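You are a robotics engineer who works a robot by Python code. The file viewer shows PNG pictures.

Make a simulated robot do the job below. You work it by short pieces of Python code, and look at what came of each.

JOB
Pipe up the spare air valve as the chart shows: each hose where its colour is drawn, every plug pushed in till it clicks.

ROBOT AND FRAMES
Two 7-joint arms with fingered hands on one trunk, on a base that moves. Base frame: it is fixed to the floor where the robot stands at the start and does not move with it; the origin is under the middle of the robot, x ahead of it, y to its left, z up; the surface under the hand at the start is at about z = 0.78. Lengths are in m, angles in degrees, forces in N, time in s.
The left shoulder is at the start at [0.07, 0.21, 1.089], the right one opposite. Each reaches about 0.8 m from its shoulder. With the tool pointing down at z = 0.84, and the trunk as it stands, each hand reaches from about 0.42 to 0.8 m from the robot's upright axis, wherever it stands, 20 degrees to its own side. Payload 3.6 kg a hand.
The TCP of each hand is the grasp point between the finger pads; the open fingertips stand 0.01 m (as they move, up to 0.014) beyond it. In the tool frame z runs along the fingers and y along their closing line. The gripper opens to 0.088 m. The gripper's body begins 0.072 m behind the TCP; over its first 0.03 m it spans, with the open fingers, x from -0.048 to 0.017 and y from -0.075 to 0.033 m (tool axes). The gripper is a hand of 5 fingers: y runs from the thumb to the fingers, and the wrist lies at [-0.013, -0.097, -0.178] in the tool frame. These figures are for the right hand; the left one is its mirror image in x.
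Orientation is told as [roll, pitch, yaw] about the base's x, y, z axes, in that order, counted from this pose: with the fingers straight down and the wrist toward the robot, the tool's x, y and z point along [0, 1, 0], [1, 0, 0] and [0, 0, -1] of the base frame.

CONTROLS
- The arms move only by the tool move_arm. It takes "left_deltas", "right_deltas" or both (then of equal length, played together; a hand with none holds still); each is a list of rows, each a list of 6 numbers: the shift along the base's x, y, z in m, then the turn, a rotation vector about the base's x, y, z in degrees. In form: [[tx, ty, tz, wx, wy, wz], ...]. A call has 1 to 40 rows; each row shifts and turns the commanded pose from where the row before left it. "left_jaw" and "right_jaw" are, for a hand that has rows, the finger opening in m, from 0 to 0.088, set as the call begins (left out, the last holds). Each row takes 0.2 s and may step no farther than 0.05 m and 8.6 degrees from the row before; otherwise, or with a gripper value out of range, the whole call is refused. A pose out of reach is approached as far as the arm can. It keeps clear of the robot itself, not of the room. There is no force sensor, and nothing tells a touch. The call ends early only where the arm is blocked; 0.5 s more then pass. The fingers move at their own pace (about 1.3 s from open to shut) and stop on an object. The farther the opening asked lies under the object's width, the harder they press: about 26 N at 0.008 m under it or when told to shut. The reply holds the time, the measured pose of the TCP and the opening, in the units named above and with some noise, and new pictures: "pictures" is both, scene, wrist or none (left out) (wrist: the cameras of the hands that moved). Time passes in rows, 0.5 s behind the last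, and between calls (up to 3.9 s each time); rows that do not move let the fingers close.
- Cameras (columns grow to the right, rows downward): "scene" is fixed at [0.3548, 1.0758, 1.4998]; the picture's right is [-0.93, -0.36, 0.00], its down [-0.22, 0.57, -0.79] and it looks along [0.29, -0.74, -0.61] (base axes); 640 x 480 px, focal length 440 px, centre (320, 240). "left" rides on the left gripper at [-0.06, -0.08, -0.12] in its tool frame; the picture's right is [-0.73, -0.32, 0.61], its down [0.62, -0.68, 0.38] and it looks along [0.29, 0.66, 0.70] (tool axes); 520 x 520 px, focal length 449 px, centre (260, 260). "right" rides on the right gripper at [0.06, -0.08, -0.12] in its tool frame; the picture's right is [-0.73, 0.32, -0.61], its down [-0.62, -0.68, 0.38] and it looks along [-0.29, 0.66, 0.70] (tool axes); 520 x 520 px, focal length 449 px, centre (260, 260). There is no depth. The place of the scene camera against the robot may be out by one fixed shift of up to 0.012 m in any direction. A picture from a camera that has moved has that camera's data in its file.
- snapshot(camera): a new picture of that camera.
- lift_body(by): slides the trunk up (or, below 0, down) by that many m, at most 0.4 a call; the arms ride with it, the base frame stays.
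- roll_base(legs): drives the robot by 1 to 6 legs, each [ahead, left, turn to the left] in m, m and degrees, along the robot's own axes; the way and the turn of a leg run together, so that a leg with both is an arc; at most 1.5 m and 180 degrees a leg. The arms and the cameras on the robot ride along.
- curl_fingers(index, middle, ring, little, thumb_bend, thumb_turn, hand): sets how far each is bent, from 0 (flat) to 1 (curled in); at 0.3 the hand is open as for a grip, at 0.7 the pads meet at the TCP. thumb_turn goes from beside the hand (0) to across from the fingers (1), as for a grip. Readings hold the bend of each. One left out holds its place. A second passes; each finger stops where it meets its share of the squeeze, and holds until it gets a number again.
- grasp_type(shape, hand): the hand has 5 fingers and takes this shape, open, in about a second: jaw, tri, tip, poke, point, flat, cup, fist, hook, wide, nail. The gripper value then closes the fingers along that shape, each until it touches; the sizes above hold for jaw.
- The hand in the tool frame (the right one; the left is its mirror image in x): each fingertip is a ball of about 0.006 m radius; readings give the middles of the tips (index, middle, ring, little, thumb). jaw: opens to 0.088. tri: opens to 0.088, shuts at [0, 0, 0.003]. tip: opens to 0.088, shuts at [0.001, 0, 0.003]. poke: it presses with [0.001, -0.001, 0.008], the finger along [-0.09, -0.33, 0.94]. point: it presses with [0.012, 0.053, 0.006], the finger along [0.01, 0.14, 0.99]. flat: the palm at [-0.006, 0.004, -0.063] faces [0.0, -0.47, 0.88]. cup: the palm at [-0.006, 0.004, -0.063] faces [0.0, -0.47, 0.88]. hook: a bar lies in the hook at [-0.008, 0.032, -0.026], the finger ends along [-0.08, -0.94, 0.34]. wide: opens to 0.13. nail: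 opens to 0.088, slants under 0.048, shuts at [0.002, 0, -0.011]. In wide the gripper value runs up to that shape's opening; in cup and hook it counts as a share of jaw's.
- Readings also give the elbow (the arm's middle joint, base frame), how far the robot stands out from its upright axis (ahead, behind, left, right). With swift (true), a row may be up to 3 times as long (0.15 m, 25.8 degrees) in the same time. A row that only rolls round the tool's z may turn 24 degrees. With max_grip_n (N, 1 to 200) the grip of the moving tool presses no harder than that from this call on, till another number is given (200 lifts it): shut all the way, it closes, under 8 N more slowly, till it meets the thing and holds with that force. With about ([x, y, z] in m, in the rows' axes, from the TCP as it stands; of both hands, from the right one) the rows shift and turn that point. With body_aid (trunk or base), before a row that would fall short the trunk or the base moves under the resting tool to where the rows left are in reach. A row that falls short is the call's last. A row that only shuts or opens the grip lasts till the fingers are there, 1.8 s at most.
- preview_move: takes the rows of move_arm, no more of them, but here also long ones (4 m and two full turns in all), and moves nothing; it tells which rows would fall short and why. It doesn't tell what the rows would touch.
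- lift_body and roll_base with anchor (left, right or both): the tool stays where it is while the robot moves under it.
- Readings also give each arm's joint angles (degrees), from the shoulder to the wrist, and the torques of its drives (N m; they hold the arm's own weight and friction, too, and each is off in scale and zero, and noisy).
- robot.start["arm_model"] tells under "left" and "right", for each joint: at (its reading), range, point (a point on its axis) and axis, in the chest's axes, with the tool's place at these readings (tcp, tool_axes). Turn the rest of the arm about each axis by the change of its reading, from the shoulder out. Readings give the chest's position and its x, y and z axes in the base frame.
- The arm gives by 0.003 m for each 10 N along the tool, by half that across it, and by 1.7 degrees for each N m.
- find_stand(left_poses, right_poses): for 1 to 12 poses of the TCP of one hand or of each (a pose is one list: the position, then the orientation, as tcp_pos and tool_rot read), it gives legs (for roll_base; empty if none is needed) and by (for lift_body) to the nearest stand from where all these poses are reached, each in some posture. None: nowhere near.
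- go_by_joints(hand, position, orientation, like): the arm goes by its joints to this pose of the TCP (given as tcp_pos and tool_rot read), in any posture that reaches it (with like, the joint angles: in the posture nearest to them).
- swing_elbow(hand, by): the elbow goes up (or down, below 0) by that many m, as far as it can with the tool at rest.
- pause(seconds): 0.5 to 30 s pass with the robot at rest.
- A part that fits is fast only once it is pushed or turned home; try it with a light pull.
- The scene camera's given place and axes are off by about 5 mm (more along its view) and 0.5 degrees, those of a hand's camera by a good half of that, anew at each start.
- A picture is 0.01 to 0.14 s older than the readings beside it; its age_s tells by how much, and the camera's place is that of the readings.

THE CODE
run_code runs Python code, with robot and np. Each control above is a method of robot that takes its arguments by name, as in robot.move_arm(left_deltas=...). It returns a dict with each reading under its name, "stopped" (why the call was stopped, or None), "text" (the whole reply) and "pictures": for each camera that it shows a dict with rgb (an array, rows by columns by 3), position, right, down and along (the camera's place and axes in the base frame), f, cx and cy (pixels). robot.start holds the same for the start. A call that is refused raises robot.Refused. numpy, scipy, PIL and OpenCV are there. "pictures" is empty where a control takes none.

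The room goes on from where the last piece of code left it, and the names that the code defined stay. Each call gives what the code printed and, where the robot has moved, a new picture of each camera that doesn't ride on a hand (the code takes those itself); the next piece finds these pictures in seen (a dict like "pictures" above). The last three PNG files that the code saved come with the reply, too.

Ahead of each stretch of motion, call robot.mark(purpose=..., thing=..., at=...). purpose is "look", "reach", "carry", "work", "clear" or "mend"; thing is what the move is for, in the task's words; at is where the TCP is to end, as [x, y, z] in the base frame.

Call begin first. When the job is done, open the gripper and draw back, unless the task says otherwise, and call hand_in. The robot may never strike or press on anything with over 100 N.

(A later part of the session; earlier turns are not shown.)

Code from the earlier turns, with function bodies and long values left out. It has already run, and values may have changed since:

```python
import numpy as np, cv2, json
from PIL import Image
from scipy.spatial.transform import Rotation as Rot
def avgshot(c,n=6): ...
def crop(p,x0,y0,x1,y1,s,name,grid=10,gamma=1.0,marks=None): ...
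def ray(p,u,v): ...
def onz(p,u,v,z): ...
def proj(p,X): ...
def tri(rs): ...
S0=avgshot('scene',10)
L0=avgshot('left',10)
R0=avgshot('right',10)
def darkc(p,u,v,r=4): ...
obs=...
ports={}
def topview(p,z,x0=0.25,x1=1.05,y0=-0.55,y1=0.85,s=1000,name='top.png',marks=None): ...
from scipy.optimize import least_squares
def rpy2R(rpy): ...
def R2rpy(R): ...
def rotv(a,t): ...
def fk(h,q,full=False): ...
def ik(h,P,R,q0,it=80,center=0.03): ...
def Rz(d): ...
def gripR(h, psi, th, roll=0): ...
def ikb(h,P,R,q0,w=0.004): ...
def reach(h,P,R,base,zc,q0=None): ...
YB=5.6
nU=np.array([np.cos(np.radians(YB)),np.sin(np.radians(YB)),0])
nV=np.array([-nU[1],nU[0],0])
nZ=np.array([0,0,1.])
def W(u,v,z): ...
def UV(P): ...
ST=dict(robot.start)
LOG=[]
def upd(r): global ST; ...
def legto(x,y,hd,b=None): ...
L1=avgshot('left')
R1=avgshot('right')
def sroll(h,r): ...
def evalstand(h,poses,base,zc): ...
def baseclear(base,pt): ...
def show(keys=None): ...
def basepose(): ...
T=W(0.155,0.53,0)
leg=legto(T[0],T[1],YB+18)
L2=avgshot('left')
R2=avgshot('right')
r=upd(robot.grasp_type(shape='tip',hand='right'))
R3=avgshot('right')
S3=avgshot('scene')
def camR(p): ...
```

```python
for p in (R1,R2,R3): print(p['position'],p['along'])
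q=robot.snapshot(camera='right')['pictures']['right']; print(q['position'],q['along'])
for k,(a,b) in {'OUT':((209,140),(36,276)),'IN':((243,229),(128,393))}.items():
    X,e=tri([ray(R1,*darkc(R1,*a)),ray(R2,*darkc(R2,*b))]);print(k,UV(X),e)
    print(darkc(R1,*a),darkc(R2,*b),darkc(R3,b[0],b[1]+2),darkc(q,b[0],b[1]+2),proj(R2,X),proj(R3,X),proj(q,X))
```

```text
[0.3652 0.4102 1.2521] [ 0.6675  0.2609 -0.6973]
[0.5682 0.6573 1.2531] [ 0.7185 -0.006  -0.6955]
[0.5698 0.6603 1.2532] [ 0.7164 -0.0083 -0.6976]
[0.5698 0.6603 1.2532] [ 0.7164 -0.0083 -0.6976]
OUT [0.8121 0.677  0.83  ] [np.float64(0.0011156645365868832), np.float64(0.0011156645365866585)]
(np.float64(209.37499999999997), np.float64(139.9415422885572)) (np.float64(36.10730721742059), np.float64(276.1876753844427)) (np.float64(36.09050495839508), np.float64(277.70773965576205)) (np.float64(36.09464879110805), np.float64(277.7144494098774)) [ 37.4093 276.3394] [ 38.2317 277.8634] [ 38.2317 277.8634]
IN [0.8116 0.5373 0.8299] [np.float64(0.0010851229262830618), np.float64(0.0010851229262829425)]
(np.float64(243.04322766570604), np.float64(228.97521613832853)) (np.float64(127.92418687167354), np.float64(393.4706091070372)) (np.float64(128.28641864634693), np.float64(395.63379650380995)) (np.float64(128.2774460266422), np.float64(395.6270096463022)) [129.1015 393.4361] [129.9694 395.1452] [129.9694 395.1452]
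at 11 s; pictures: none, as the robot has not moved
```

```python
from scipy.spatial.transform import Slerp, RotationSpline
from scipy.interpolate import CubicSpline
HE={'left':(np.array([-0.06,-0.08,-0.12]),Rot.from_rotvec([-39.33,-45.53,-136.13],degrees=True).as_matrix()),
    'right':(np.array([0.06,-0.08,-0.12]),Rot.from_rotvec([-39.33,45.53,136.13],degrees=True).as_matrix())}
def meas(h): return np.array(ST[h+'_tcp_pos']),rpy2R(ST[h+'_tool_rot'])
CMD={h:meas(h) for h in ('left','right')}
def obspose(h,cam,target,px,zdes):
    d=HE[h][1]@np.array([(px[0]-260)/449,(px[1]-260)/449,1]); d/=np.linalg.norm(d)
    t=np.array(target)-cam; t/=np.linalg.norm(t)
    R=Rot.align_vectors([t,np.array(zdes)/np.linalg.norm(zdes)],[d,[0,0,1]],weights=[1e4,1])[0].as_matrix()
    return cam-R@HE[h][0],R
def handpts(h,P,R):
    s=1 if h=='right' else -1
    pts={'tcp':[0,0,0],'thumb':[0,-0.05,0.001],'index':[0.005,0.049,0.002],'little':[-0.036,0.048,-0.016],'knuck':[0.01,0.035,-0.05],'wrist':[-0.013,-0.097,-0.178],'cam':[0.06,-0.08,-0.12]}
    return {k:UV(P+R@(np.array(v)*[s,1,1])).round(3).tolist() for k,v in pts.items()}
def chk(h,P,R):
    b=basepose(); q,e,mg,el=reach(h,P,R,b,ST['chest position'][2]); return q.round(0),round(e,4),round(mg),UV(el).round(2)
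def smooth(n,flat=0.5):
    # trapezoid speed profile, fractions of the way at each of n rows
    t=(np.arange(200*n)+0.5)/(200*n); a=(1-flat)/2
    v=np.minimum(1,np.minimum(t,1-t)/a); s=np.cumsum(v); s/=s[-1]
    return s[199::200]
def curve(poses):
    Ps=np.array([p for p,r in poses]); Rs=Rot.from_matrix([r for p,r in poses])
    d=np.array([max(np.linalg.norm(Ps[i+1]-Ps[i]),(Rs[i+1]*Rs[i].inv()).magnitude()*0.3,1e-6) for i in range(len(poses)-1)])
    s=np.r_[0,np.cumsum(d)]/d.sum()
    if len(poses)==2:
        sl=Slerp([0,1],Rs); return lambda t:(Ps[0]+(Ps[1]-Ps[0])*t,sl(min(t,1)).as_matrix())
    from scipy.interpolate import PchipInterpolator
    cs=PchipInterpolator(s,Ps); rs=RotationSpline(s,Rs)
    return lambda t:(cs(t),rs(t).as_matrix())
def mkrows(h,way,n,flat=0.5):
    f=curve([CMD[h]]+list(way)); prev=CMD[h]; rows=[]
    for t in smooth(n,flat):
        c=f(t); rows.append(list(map(float,np.r_[c[0]-prev[0],Rot.from_matrix(c[1]@prev[1].T).as_rotvec(degrees=True)]))); prev=c
    return rows
def plan(ways,step=0.04,ang=7.5,nmin=2):
    for n in range(nmin,41):
        rows={h:mkrows(h,w,n) for h,w in ways.items()}
        a=np.vstack(list(rows.values()))
        if np.linalg.norm(a[:,:3],axis=1).max()<=step and np.linalg.norm(a[:,3:],axis=1).max()<=ang: return rows
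    raise Exception('too long')
def preview(rows):
    r=robot.preview_move(**{h+'_deltas':v for h,v in rows.items()}); print(r['text'])
def run(rows,**kw):
    r=upd(robot.move_arm(**{h+'_deltas':v for h,v in rows.items()},**kw))
    for h,v in rows.items():
        P,R=CMD[h]
        for row in v: P=P+np.array(row[:3]); R=Rot.from_rotvec(row[3:],degrees=True).as_matrix()@R
        CMD[h]=(P,R); m=meas(h)
        print(h,'t',ST['time_s'],'tcp',m[0],'err mm',((m[0]-P)*1e3).round(1),'deg',Rot.from_matrix(m[1]@R.T).as_rotvec(degrees=True).round(2),'q',ST[h+'_joint angles'],'gap',ST[h+'_finger_gap'])
    if r['stopped']:
        print(r['text'])
        for h in rows: CMD[h]=meas(h)
    return r
for cam,tg,px in [(W(0.58,0.92,0.97),W(0.66,0.6,0.8),(240,140)),(W(0.58,0.62,0.94),ports['R'],(220,130)),(W(0.58,0.83,0.94),ports['IN'],(220,130))]:
    P,R=obspose('left',cam,tg,px,[0,0,-1]); print(R2rpy(R).round(0),handpts('left',P,R),chk('left',P,R))
K1w=np.array([0.5385,0.691,0.786])
Rg=gripR('right',104.8,30); print(handpts('right',K1w,Rg),chk('right',K1w,Rg))
Ri=gripR('right',YB,30,20); print(handpts('right',ports['R']-0.018*nU,Ri),chk('right',ports['R']-0.018*nU,Ri))
```

```text
[  1.  -6. -81.] {'tcp': [0.648, 0.832, 0.86], 'thumb': [0.645, 0.882, 0.854], 'index': [0.646, 0.783, 0.863], 'little': [0.686, 0.789, 0.881], 'knuck': [0.639, 0.802, 0.913], 'wrist': [0.65, 0.947, 1.027], 'cam': [0.58, 0.92, 0.97]} (array([  62.,    8., -123.,   11.,  -14.,   72.,   57.]), np.float64(0.0077), 9, array([0.41, 0.85, 1.18]))
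[  2. -12. -57.] {'tcp': [0.685, 0.558, 0.843], 'thumb': [0.663, 0.602, 0.831], 'index': [0.703, 0.513, 0.851], 'little': [0.737, 0.536, 0.87], 'knuck': [0.686, 0.532, 0.899], 'wrist': [0.629, 0.679, 0.996], 'cam': [0.58, 0.62, 0.94]} (array([  62.,   -5., -121.,   40.,  -10.,   20.,   83.]), np.float64(0.0), 18, array([0.43, 0.78, 1.18]))
[  3. -13. -57.] {'tcp': [0.686, 0.768, 0.843], 'thumb': [0.664, 0.811, 0.831], 'index': [0.704, 0.723, 0.852], 'little': [0.737, 0.747, 0.871], 'knuck': [0.686, 0.742, 0.899], 'wrist': [0.628, 0.889, 0.996], 'cam': [0.58, 0.83, 0.94]} (array([ 56.,  13., -95.,  29., -32.,  45.,  75.]), np.float64(0.0), 27, array([0.39, 0.87, 1.16]))
{'tcp': [0.603, 0.635, 0.786], 'thumb': [0.554, 0.628, 0.785], 'index': [0.651, 0.648, 0.787], 'little': [0.657, 0.604, 0.782], 'knuck': [0.641, 0.625, 0.834], 'wrist': [0.524, 0.521, 0.934], 'cam': [0.526, 0.614, 0.92]} (array([ 23.,  27., -72.,  80., -12., -32., 106.]), np.float64(0.0), 49, array([0.44, 0.28, 1.07]))
{'tcp': [0.796, 0.331, 0.819], 'thumb': [0.796, 0.378, 0.836], 'index': [0.801, 0.285, 0.803], 'little': [0.756, 0.287, 0.799], 'knuck': [0.779, 0.282, 0.853], 'wrist': [0.695, 0.372, 0.991], 'cam': [0.788, 0.36, 0.973]} (array([ 20.,  29., -28.,  66.,   4., -66., 144.]), np.float64(0.0), 15, array([0.44, 0.25, 1.09]))
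at 11 s; pictures: none, as the robot has not moved
```

```python
PL,RL=obspose('left',W(0.53,0.90,0.99),W(0.66,0.6,0.8),(250,140),[0,0,-1]); print(handpts('left',PL,RL),chk('left',PL,RL))
rows=plan({'right':[(K1w+[0,0,0.065],Rg)],'left':[(PL,RL)]}); print(len(rows['left']))
preview(rows)
```

```text
{'tcp': [0.611, 0.83, 0.876], 'thumb': [0.599, 0.878, 0.872], 'index': [0.618, 0.781, 0.878], 'little': [0.657, 0.793, 0.896], 'knuck': [0.608, 0.796, 0.929], 'wrist': [0.595, 0.938, 1.048], 'cam': [0.53, 0.9, 0.99]} (array([  66.,   32., -107.,   57.,  -40.,   48.,   81.]), np.float64(0.0), 33, array([0.36, 0.96, 1.22]))
17
every row is in reach
left fingertips at the last pose, as now bent (base frame): [[0.538, 0.837, 0.878], [0.552, 0.84, 0.877], [0.565, 0.845, 0.881], [0.576, 0.853, 0.897], [0.51, 0.931, 0.873]]
right fingertips at the last pose, as now bent (base frame): [[0.583, 0.702, 0.849], [0.54, 0.664, 0.878], [0.541, 0.65, 0.877], [0.543, 0.639, 0.878], [0.488, 0.677, 0.85]]
at 11 s; pictures: scene
```

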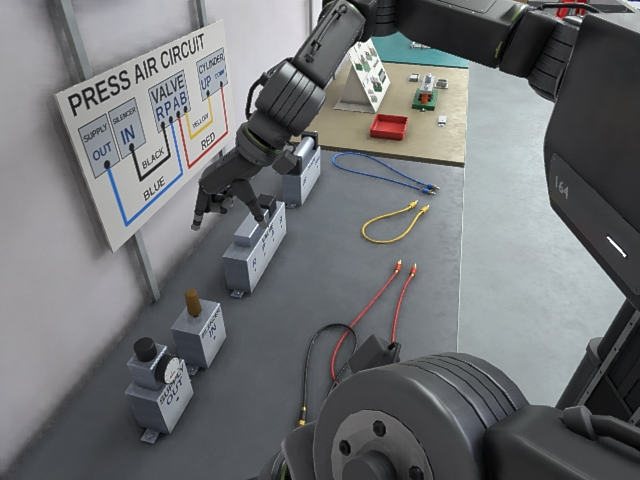

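```python
robot.mark(purpose='reach',thing='black hose plug',at=[0.5385,0.691,0.786])
r=run(rows,right_jaw=0.03); show(['right_fingertips','left_elbow'])
L4=avgshot('left');R4=avgshot('right')
crop(L4,0,0,520,520,2,'a.png',grid=40,gamma=0.8);crop(R4,0,0,520,520,2,'b.png',grid=40,gamma=0.8)
```

```text
right t 15.4 tcp [0.5364 0.6904 0.8516] err mm [-2.1 -0.6  0.6] deg [0.05 0.22 0.2 ] q [52.2, 33.5, -107.7, 96.9, -7.9, -45.1, 135.2] gap 0.0305
left t 15.4 tcp [0.5269 0.886  0.8767] err mm [-0.1  0.8  0.3] deg [-0.02 -0.17  0.29] q [60.5, 33.2, -94.2, 58.7, 127.2, -50.6, -93.6] gap 0.0875
right_fingertips [[0.0002, 0.0215, 0.0037], [-0.0075, -0.0036, -0.0384], [-0.021, -0.0061, -0.046], [-0.0297, -0.0069, -0.0512], [-0.0008, -0.022, 0.0022]]
left_elbow [0.2458, 0.9895, 1.1971]
at 15 s; pictures: scene, a.png, b.png
```

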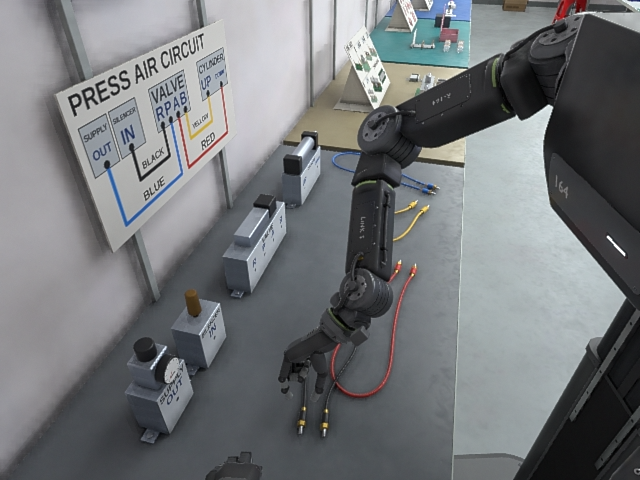

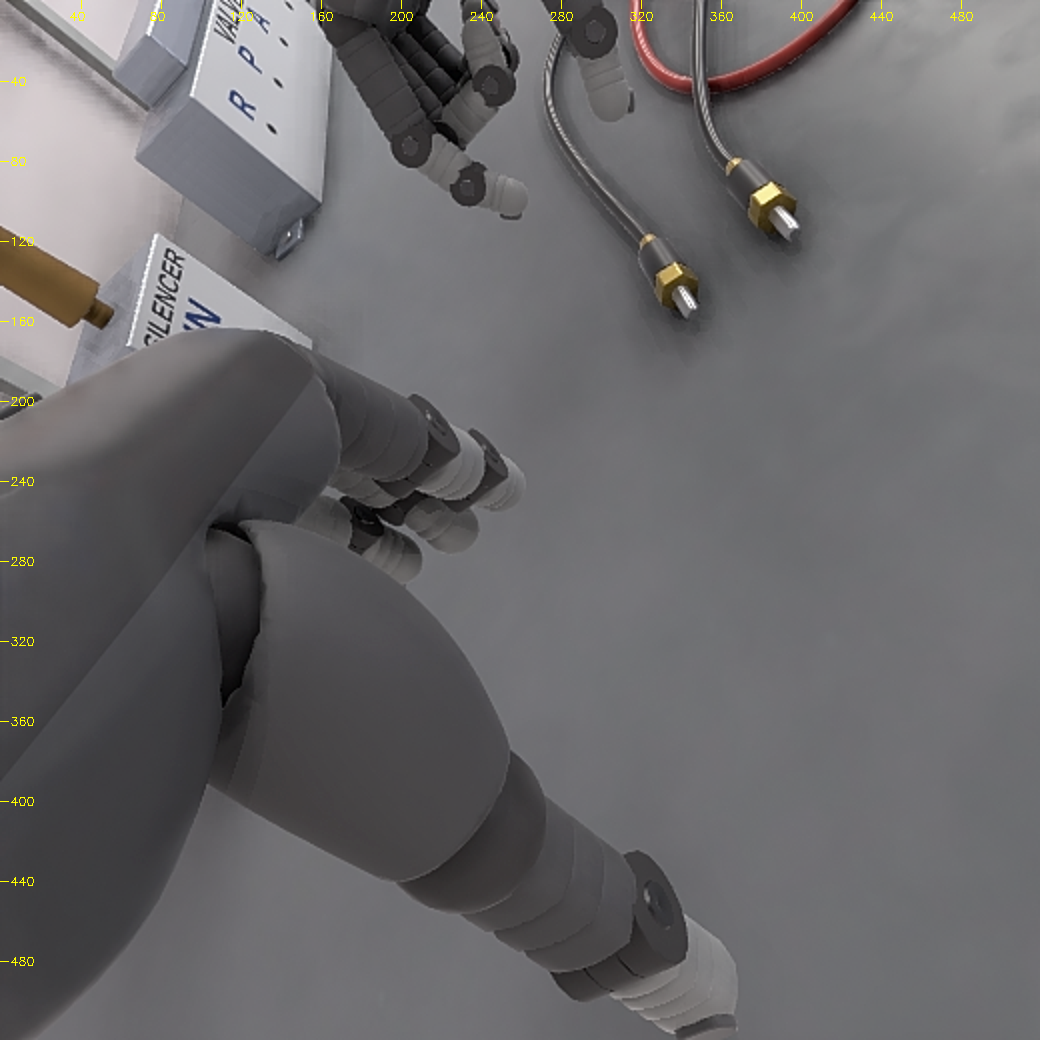

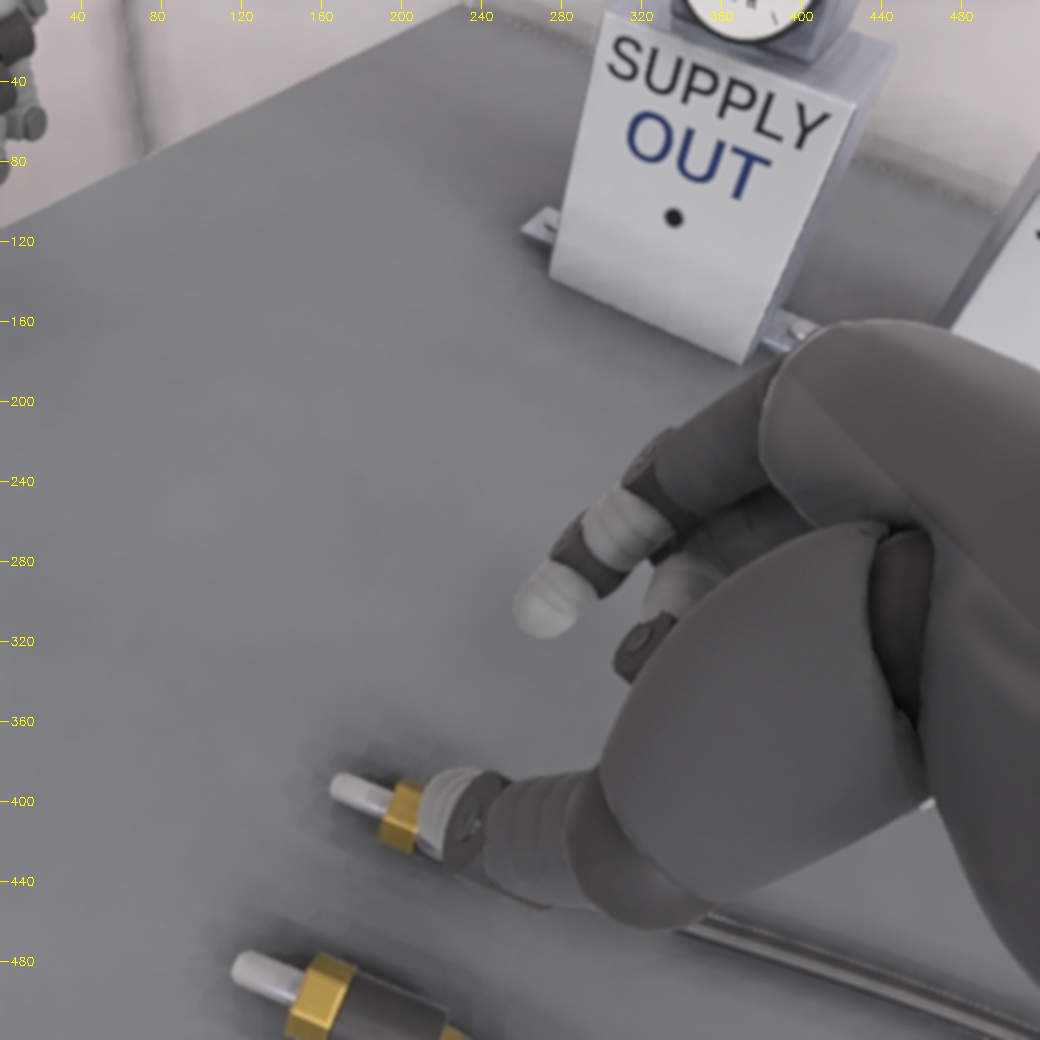

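```python
Pm,Rm=meas('right'); tips=[Pm+Rm@np.array(t) for t in ST['right_fingertips']]
crop(L4,305,65,415,170,10,'a.png',grid=10,gamma=0.8)
crop(R4,105,370,275,520,7,'b.png',grid=10,gamma=0.8,marks=[proj(R4,tips[4])])
a=crop(L4,220,15,330,120,6,None,grid=10,gamma=0.8,marks=[proj(L4,tips[0]),proj(L4,tips[4])])
b=crop(R4,220,250,330,355,6,None,grid=10,gamma=0.8,marks=[proj(R4,tips[0])])
Image.fromarray(np.hstack([a,b])).save('c.png')
```

```text
at 15 s; pictures: a.png, b.png, c.png
```

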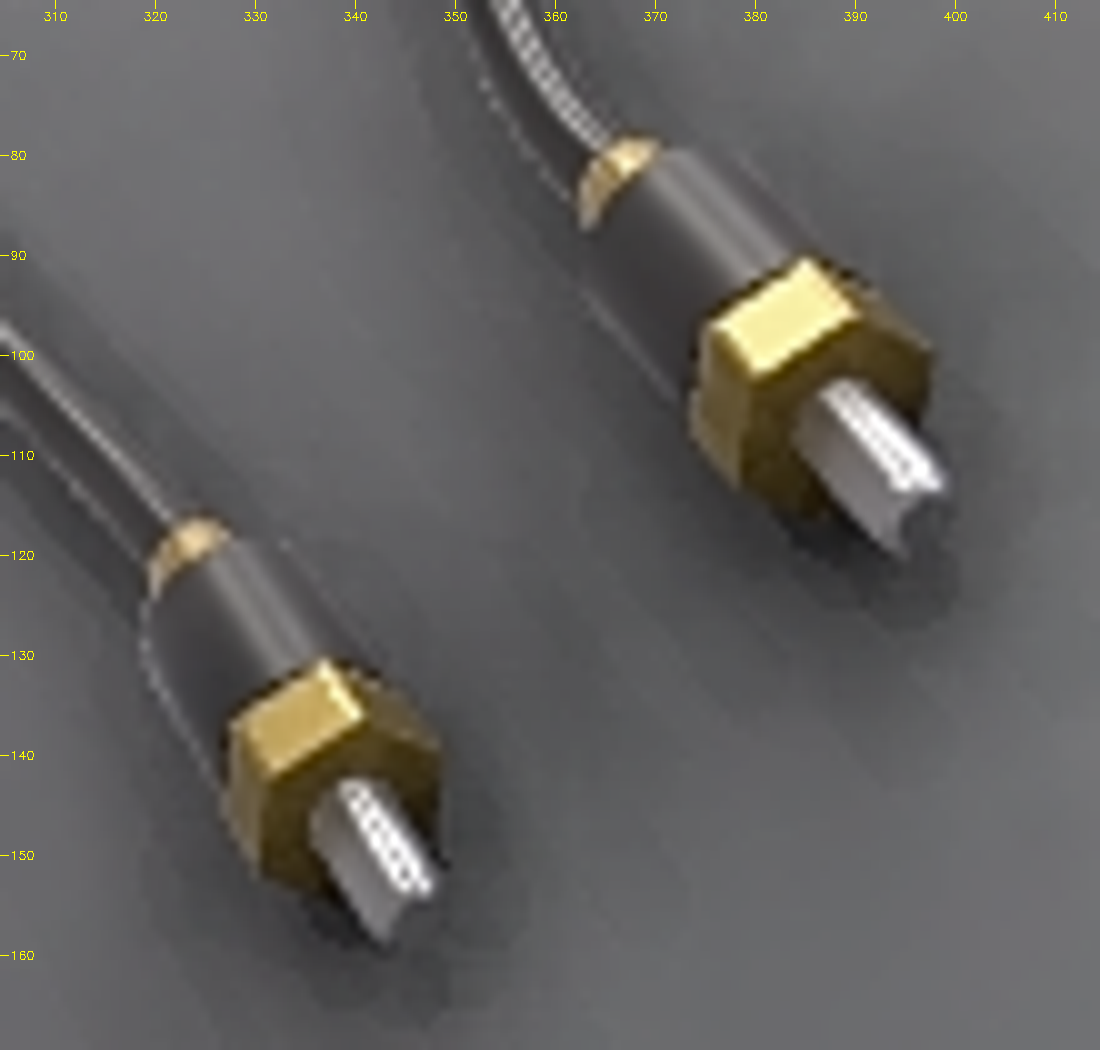

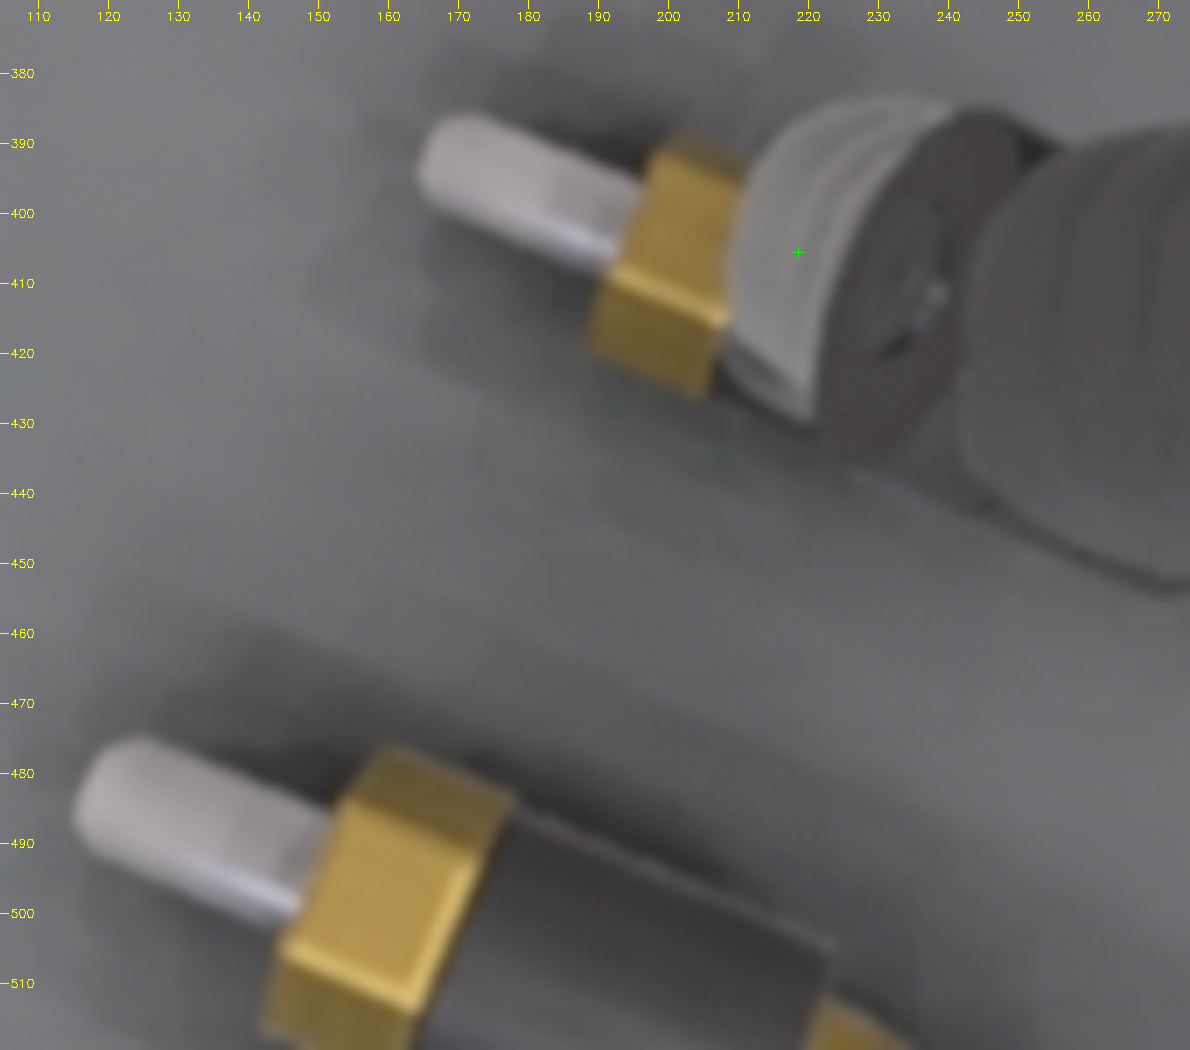

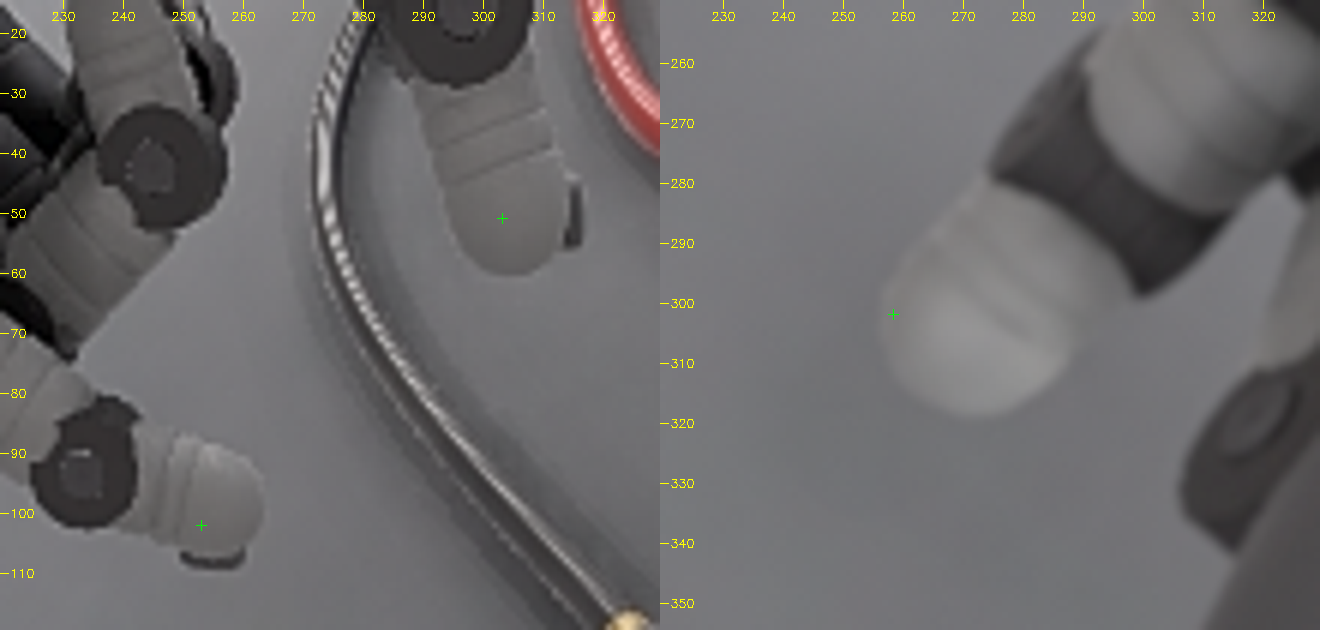

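```python
def bluec(p,X,hw,hh):
    # centroid of the blue lettering round X on the port face
    Q=np.array([proj(p,X+a*hw*nV+b*hh*nZ) for a,b in((-1,-1),(1,-1),(1,1),(-1,1))])
    m=np.zeros(p['rgb'].shape[:2],np.uint8); cv2.fillPoly(m,[Q.round().astype(np.int32)],1)
    a=p['rgb'].astype(float); d=np.clip(a[...,2]-a[...,0]-14,0,None)*m
    yy,xx=np.mgrid[:a.shape[0],:a.shape[1]]
    return (d*xx).sum()/d.sum(),(d*yy).sum()/d.sum()
def darkc(p,u,v,r=4):
    g=p['rgb'].astype(float).mean(2)
    for it in range(2):
        ui=int(round(u));vi=int(round(v)); y0=max(vi-r,0);x0=max(ui-r,0)
        w=g[y0:vi+r+1,x0:ui+r+1]; bg=np.median(np.r_[w[0],w[-1],w[:,0],w[:,-1]]); d=np.clip(bg-w-0.25*(bg-w.min()),0,None)
        yy,xx=np.mgrid[y0:y0+w.shape[0],x0:x0+w.shape[1]]
        u,v=(d*xx).sum()/d.sum(),(d*yy).sum()/d.sum()
    return u,v
VIEWS={}
def addview(name,p,cam,lg=None):
    d={'p':p,'cam':cam}
    if cam=='scene': d['P']=np.array(p['position']); d['R']=camR(p)
    else:
        lg=ST if lg is None else lg
        R1_=camR(p)@HE[cam][1].T; P1=np.array(p['position'])-R1_@HE[cam][0]
        R2_=rpy2R(lg[cam+'_tool_rot']); P2=np.array(lg[cam+'_tcp_pos'])
        d['P']=(P1+P2)/2; d['R']=Rot.from_matrix([R1_,R2_]).mean().as_matrix(); d['tips']=np.array(lg[cam+'_fingertips'])
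    VIEWS[name]=d; return d
addview('S0',S0,'scene');addview('L0',L0,'left',robot.start);addview('R0',R0,'right',robot.start)
addview('R1',R1,'right',LOG[0]);addview('L1',L1,'left',LOG[0]);addview('R2',R2,'right',LOG[2]);addview('R3',R3,'right',LOG[3]);addview('L4',L4,'left');addview('R4',R4,'right')
OBS=[]  # (view, point, u, v, sigma)
def ob(vn,pn,u,v,s=0.3,dark=None):
    if dark: u,v=darkc(VIEWS[vn]['p'],u,v,dark)
    OBS.append((vn,pn,float(u),float(v),s))
for k,o in obs.items():
    for p,u,v in o: ob('S0' if p is S0 else 'L0' if p is L0 else 'R0',k,u,v,0.25 if p is S0 else 0.15,2 if p is S0 else 5)
ob('S0','IN',214,337,0.25,2)
for a in [('R1','OUT',209,140),('R1','IN',243,229),('R1','A',336,476),('R2','OUT',36,276),('R2','IN',128,393),('R3','OUT',36,278),('R3','IN',128,396),('L4','R',135.5,64),('L4','P',138,40.5),('L4','A',140.5,20.5)]: ob(*a,0.15,5)
ob('R4','OUT',336,108,0.15,8)
print([o for o in OBS if o[0] in('L4','R4')])
a=crop(R4,250,0,450,200,5,None,grid=20);b=crop(L4,60,0,180,200,5,None,grid=20)
Image.fromarray(np.hstack([a,b])).save('a.png')
a=crop(R3,0,200,200,450,4,None,grid=20);b=crop(R1,170,70,320,320,4,None,grid=20)
Image.fromarray(np.hstack([a,b])).save('b.png')
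a=crop(L0,220,205,280,285,9,None,grid=10);b=crop(R0,265,210,325,290,9,None,grid=10)
Image.fromarray(np.hstack([a,b])).save('c.png')
```

```text
[('L4', 'R', 135.36933797909407, 63.94646816598036, 0.15), ('L4', 'P', 138.57418576598312, 40.96702854845195, 0.15), ('L4', 'A', 141.42944496707435, 20.55362182502352, 0.15), ('R4', 'OUT', 336.4929288077703, 108.5239353186039, 0.15)]
at 15 s; pictures: a.png, b.png, c.png
```

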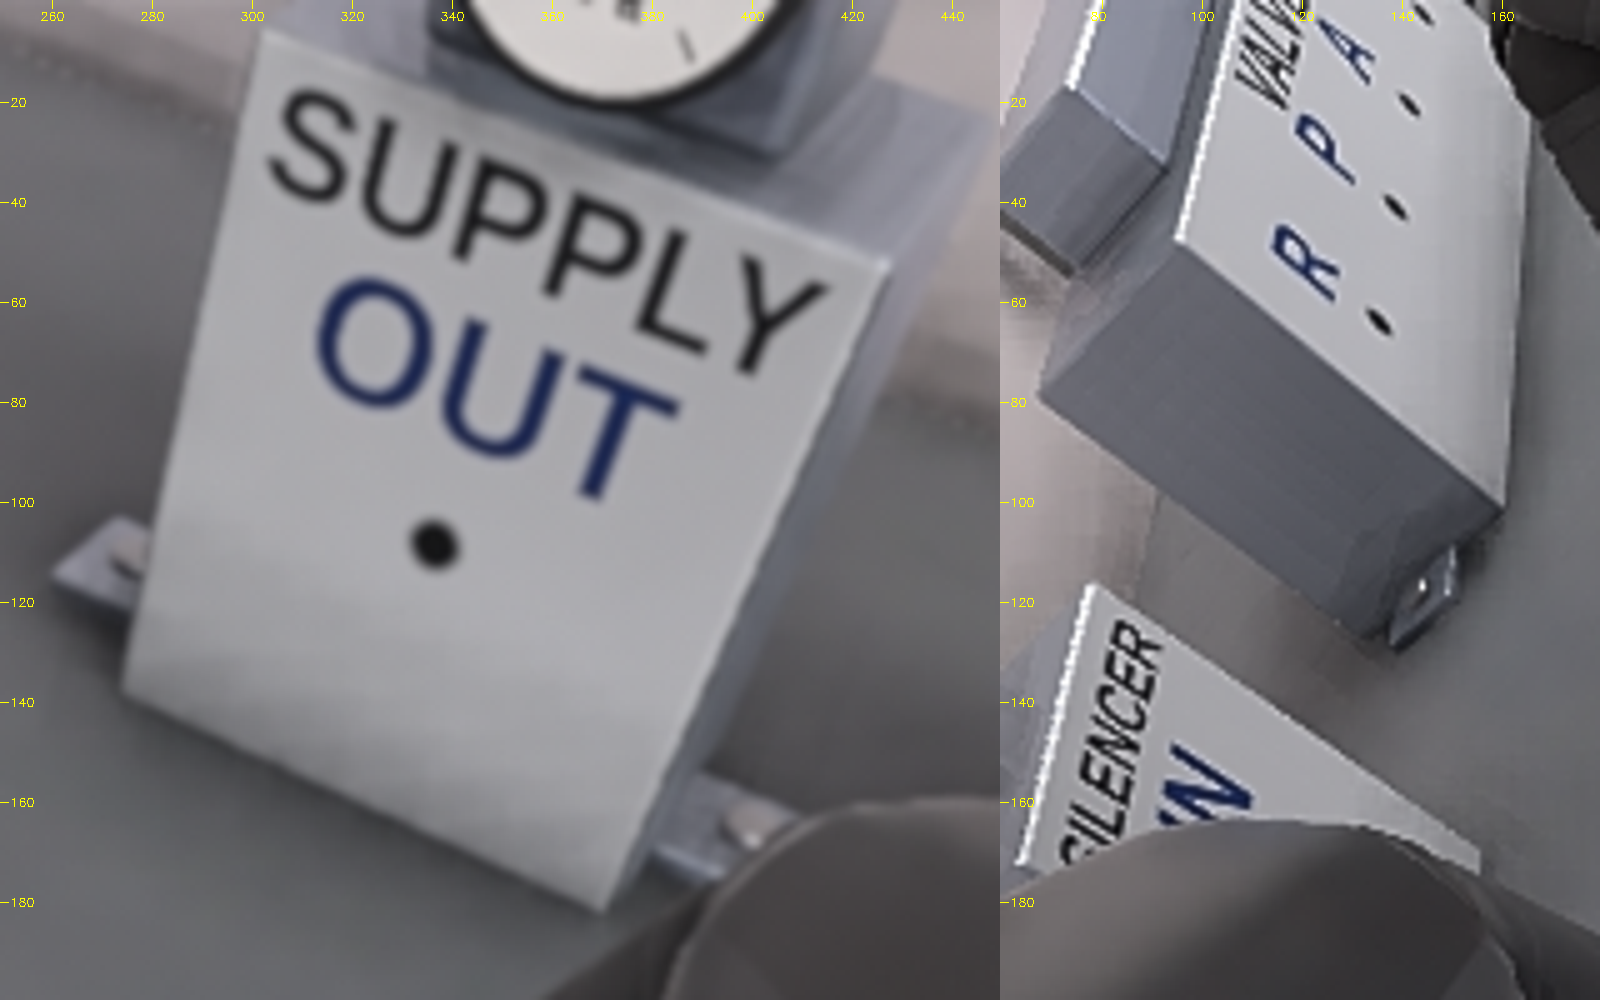

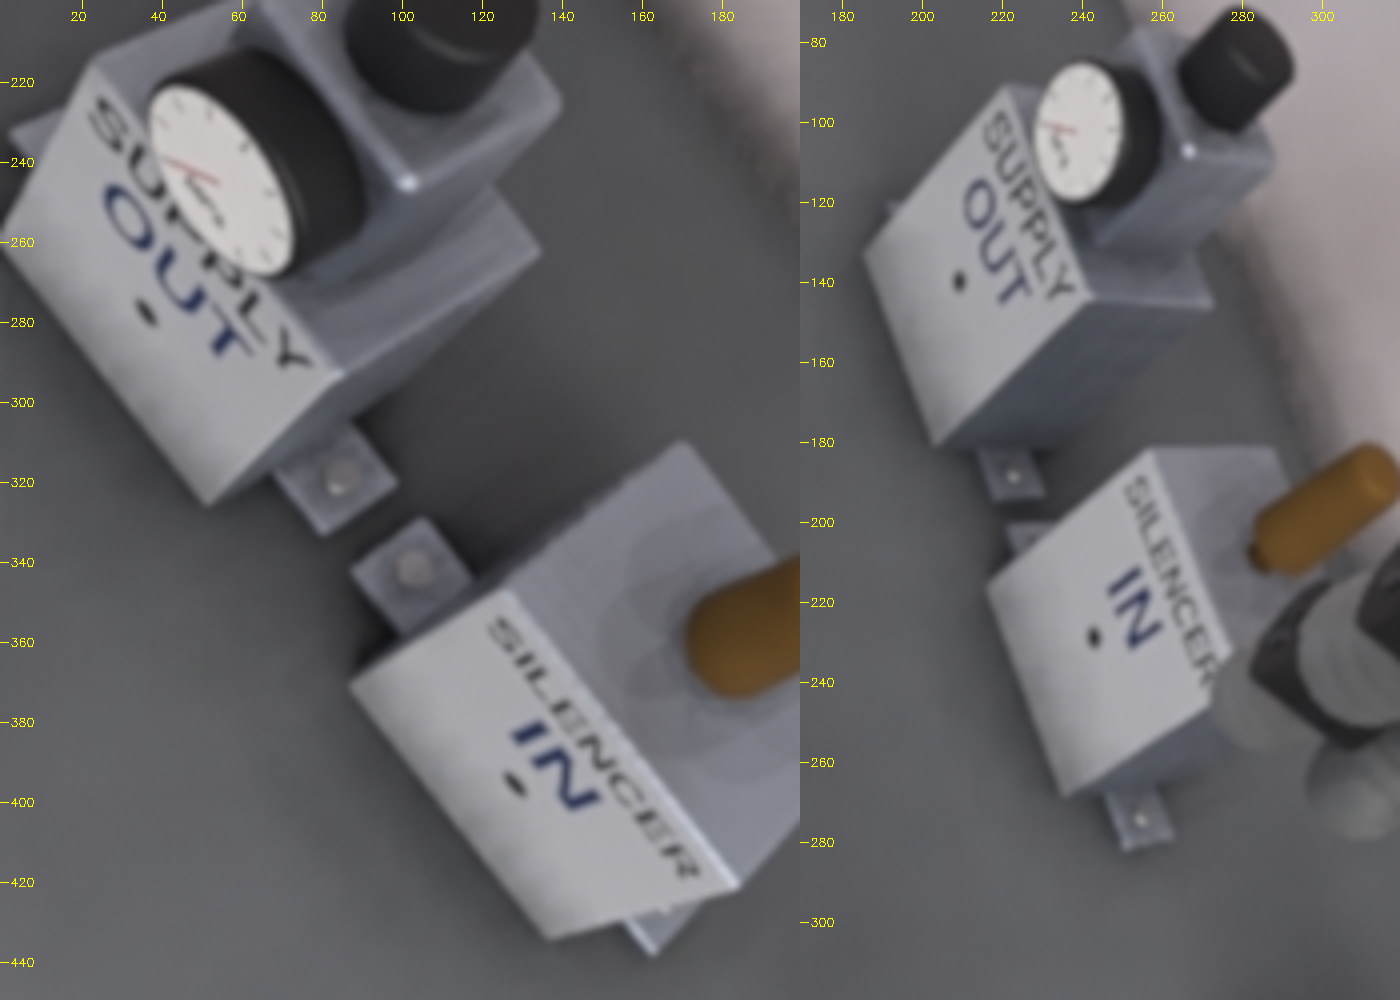

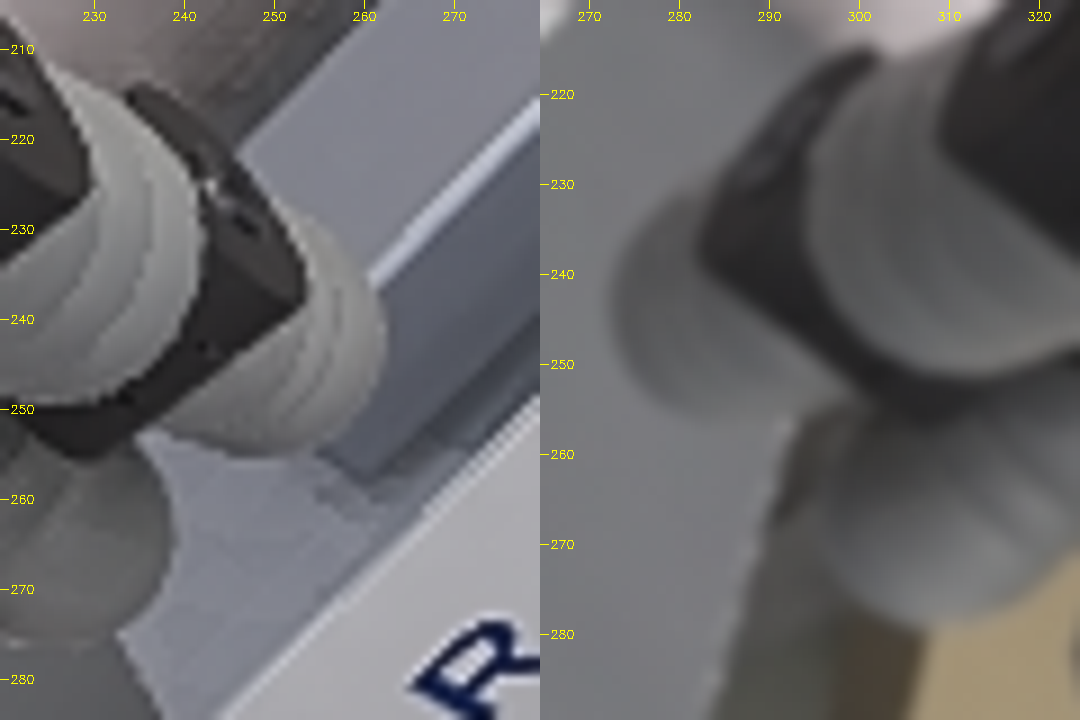

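```python
# corners: <block>_<l/r><b/t>
for a in [('R4','su_lb',274,138.3),('R4','su_rb',370.3,182.5),('R4','su_rt',427.8,51.8),('R4','su_lt',301.8,4.5),
 ('R3','su_rb',51.3,326),('R3','su_rt',84.8,292.7),('R3','su_lt',22.5,215),('R3','si_lb',86.8,371),('R3','si_rb',136.8,434.5),('R3','si_rt',184.6,421),('R3','si_lt',126,346.3),
 ('R1','su_lb',185,133),('R1','su_rb',203.3,181.3),('R1','su_rt',242,144.7),('R1','su_lt',220.7,90.7),('R1','si_lb',216,217),('R1','si_rb',235,269),('R1','si_lt',257.3,181.5),
 ('L4','va_lb',160.3,101),('L4','va_lt',94.5,47),('L4','si_rt',77,116),
 ('L0','va_lb',284,311),('L0','va_lt',240.3,288.3),('L0','va_rb',417.5,186),('L0','va_rt',386.3,143.7),('L0','su_rb',161.5,425.7),('L0','su_lb',128.5,456.5),('L0','su_lt',77.3,452),('L0','su_rt',108,417),
 ('S0','va_lb',250.7,292),('S0','va_rb',285.7,232.5),('S0','va_lt',246,260),('S0','va_rt',283.5,201.3),('S0','su_lb',169.3,433.3),('S0','su_rb',193.3,392.3),('S0','su_lt',156.5,400.3),('S0','si_lb',207.5,367.3),('S0','si_rb',225.8,336),('S0','si_lt',199,334.7),('S0','si_rt',219.3,302.5)]:
    ob(*a,0.6)
# free points
for a in [('L4','n_ff',379.8,101.8),('L4','n_nf',389.8,95.8),('L4','n_sf',397.8,99.7),('L4','n_fr',376,97),('L4','n_nr',385,90.5),
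          ('R4','n_ff',153.7,484),('R4','n_nf',145,505),('R4','n_sf',142,516),('R4','n_fr',172.5,492),('R4','n_nr',163.7,513.5),
          ('L4','m_ff',331.3,141.5),('L4','m_nf',340.8,135.8),('L4','m_sf',348.7,139.3),('L4','m_nr',336.8,130.7),
          ('R4','m_ff',198,391.5),('R4','m_nf',192,408),('R4','m_sf',188.5,420),('R4','m_nr',208,415)]:
    ob(*a,0.6)
# fingertips: (view, hand-view that carries the tip, index, u, v, sigma)
TOBS=[('R4','R4',0,272.3,302.8,1.2),('L4','R4',0,254.5,98.3,1.0),('L4','R4',4,304.3,51.2,1.0),('L0','L0',0,249,242,1.5),('R0','R0',0,285.5,243.3,1.5),('R0','R0',1,310,265,1.5),('L0','L0',1,225.5,263,1.5)]
PN=['R','P','A','B','UP','DOWN','OUT','IN']
def runBA(verbose=True):
    names=sorted({o[1] for o in OBS}); vn=[k for k in VIEWS if VIEWS[k]['cam']!='scene' and (any(o[0]==k for o in OBS) or any(k in t[:2] for t in TOBS))]
    idx={};x0=[]
    def add(k,v): idx[k]=slice(len(x0),len(x0)+len(v)); x0.extend(v)
    for c in ('left','right','scene'): add('c'+c,[0]*6)
    for k in vn: add('v'+k,[0]*6)
    add('g',[0.814,YB,0.82,0.775,0.875])
    for n in names:
        if n in PN: 
            add('p'+n,[UV(ports[n])[1]])
        elif n[:3] in('su_','si_','va_','cy_'):
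            if 'p'+n[:4] not in idx: add('p'+n[:4],[{'su_l':0.72,'su_r':0.64,'si_l':0.58,'si_r':0.5,'va_l':0.365,'va_r':0.115,'cy_l':-0.03,'cy_r':-0.24}[n[:4]]])
        else: add('p'+n,list(tri([ray(VIEWS[o[0]]['p'],o[2],o[3]) for o in OBS if o[1]==n])[0]))
    x0=np.array(x0,float)
    def tool(x,k):
        d=VIEWS[k]; e=x[idx['v'+k]]; return d['P']+e[:3],Rot.from_rotvec(e[3:]).as_matrix()@d['R']
    def cam(x,k):
        d=VIEWS[k]; c=x[idx['c'+d['cam']]]
        if d['cam']=='scene': P,R=d['P'],d['R']
        else:
            P,R=tool(x,k); P,R=P+R@HE[d['cam']][0],R@HE[d['cam']][1]
        return P+R@c[:3],R@Rot.from_rotvec(c[3:]).as_matrix(),d['p']
    def pt(x,n):
        g=x[idx['g']]
        if n in PN: return Rz(g[1])@np.array([g[0],x[idx['p'+n]][0],g[2]])
        if n[:3] in('su_','si_','va_','cy_'): return Rz(g[1])@np.array([g[0],x[idx['p'+n[:4]]][0],g[3] if n[4]=='b' else g[4]])
        return x[idx['p'+n]]
    def pj(C,X):
        d=C[1].T@(X-C[0]); return np.array([C[2]['cx']-0.5+C[2]['f']*d[0]/d[2],C[2]['cy']-0.5+C[2]['f']*d[1]/d[2]])
    def res(x):
        C={k:cam(x,k) for k in vn+['S0']}; PT={n:pt(x,n) for n in names}; r=[]
        for k,n,u,v,s in OBS: r.append((pj(C[k],PT[n])-[u,v])/s)
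        for k,k2,i,u,v,s in TOBS:
            P,R=tool(x,k2); r.append((pj(C[k],P+R@VIEWS[k2]['tips'][i])-[u,v])/s)
        for c in('left','right'): r.append(x[idx['c'+c]]/np.array([.003,.003,.005]+[np.radians(.3)]*3))
        r.append(x[idx['cscene']]/np.array([.008,.008,.012]+[np.radians(.5)]*3))
        for k in vn: r.append(x[idx['v'+k]]/np.array([.0005]*3+[np.radians(.07)]*3))
        return np.concatenate(r)
    s=least_squares(res,x0,x_scale='jac',loss='soft_l1',f_scale=2); x=s.x
    sd=np.sqrt(np.diag(np.linalg.pinv(s.jac.T@s.jac)))
    global CAL,GEO,PTS
    CAL={c:x[idx['c'+c]] for c in('left','right','scene')}; GEO=x[idx['g']]; PTS={n:pt(x,n) for n in names}
    for k in vn: VIEWS[k]['adj']=x[idx['v'+k]]
    if verbose:
        print('rms',np.sqrt(np.mean(s.fun**2)))
        for c in CAL: print(c,(CAL[c][:3]*1e3).round(1),np.degrees(CAL[c][3:]).round(2),'sd',(sd[idx['c'+c]][:3]*1e3).round(1))
        print('face u,yaw,port z,table z,top z',GEO,sd[idx['g']])
        for k in vn[-9:]: print(k,(x[idx['v'+k]][:3]*1e3).round(1),np.degrees(x[idx['v'+k]][3:]).round(2))
        rr=s.fun[:2*(len(OBS)+len(TOBS))].reshape(-1,2)
        for o,e in zip(OBS+TOBS,rr):
            if np.abs(e).max()>2: print('  big',o[:3],e.round(1))
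    return x
x=runBA()
for n in PTS:
    if n in PN or n[1]=='_': print(n,PTS[n],UV(PTS[n]))
```

```text
rms 0.7242700660231243
left [-2.6 -0.7 -2.5] [-0.15 -0.01  0.08] sd [0.6 0.6 1.2]
right [-3.5  0.   2.4] [ 0.19 -0.05  0.11] sd [0.5 0.5 0.9]
scene [-1.   0.4 -3.7] [0.24 0.2  0.27] sd [4.  3.5 2.2]
face u,yaw,port z,table z,top z [0.8091 5.3515 0.8256 0.7821 0.8808] [0.0008 0.062  0.0008 0.0009 0.0008]
L0 [ 0.2 -0.3  0.2] [-0.01 -0.04 -0.02]
R0 [-0.1  0.2 -0. ] [0.01 0.01 0.04]
R1 [0.1 0.2 0.1] [-0.02 -0.03  0.04]
R2 [-0.1 -0.1  0.3] [ 0.01  0.01 -0.06]
R3 [ 0.1 -0.  -0.4] [ 0.01 -0.03 -0.02]
L4 [-0.1  0.1 -0.3] [0.05 0.01 0.01]
R4 [-0.1 -0.   0.1] [0.02 0.01 0.01]
  big ('R3', 'su_rt', 84.8) [-1.3  2.3]
  big ('R3', 'si_rt', 184.6) [-2.4  1. ]
  big ('L0', 'su_lt', 77.3) [-6.6 -0.1]
  big ('L4', 'R4', 0) [0.3 2.6]
A [0.7855 0.2894 0.8256] [0.81   0.2114 0.8256]
B [0.7911 0.2295 0.8256] [0.8098 0.1512 0.8256]
DOWN [ 0.8238 -0.1195  0.8256] [ 0.8082 -0.1993  0.8256]
IN [0.7547 0.6186 0.8256] [0.8115 0.542  0.8256]
OUT [0.7416 0.7582 0.8256] [0.8121 0.6822 0.8256]
P [0.7799 0.3493 0.8256] [0.8103 0.2715 0.8256]
R [0.7743 0.4091 0.8256] [0.8105 0.3316 0.8256]
UP [0.8107 0.0204 0.8256] [ 0.8089 -0.0588  0.8256]
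m_ff [0.5328 0.7095 0.7964] [0.5995 0.6541 0.7964]
m_nf [0.5261 0.7072 0.7946] [0.5926 0.6525 0.7946]
m_nr [0.5282 0.7    0.7943] [0.5939 0.6451 0.7943]
m_sf [0.5235 0.7066 0.7877] [0.59   0.6521 0.7877]
n_ff [0.4943 0.6994 0.796 ] [0.5602 0.6479 0.796 ]
n_fr [0.4964 0.6921 0.7954] [0.5616 0.6403 0.7954]
n_nf [0.4875 0.6974 0.7943] [0.5532 0.6465 0.7943]
n_nr [0.4894 0.69   0.7943] [0.5544 0.639  0.7943]
n_sf [0.485  0.6969 0.7877] [0.5506 0.6462 0.7877]
at 15 s; pictures: none, as the robot has not moved
```

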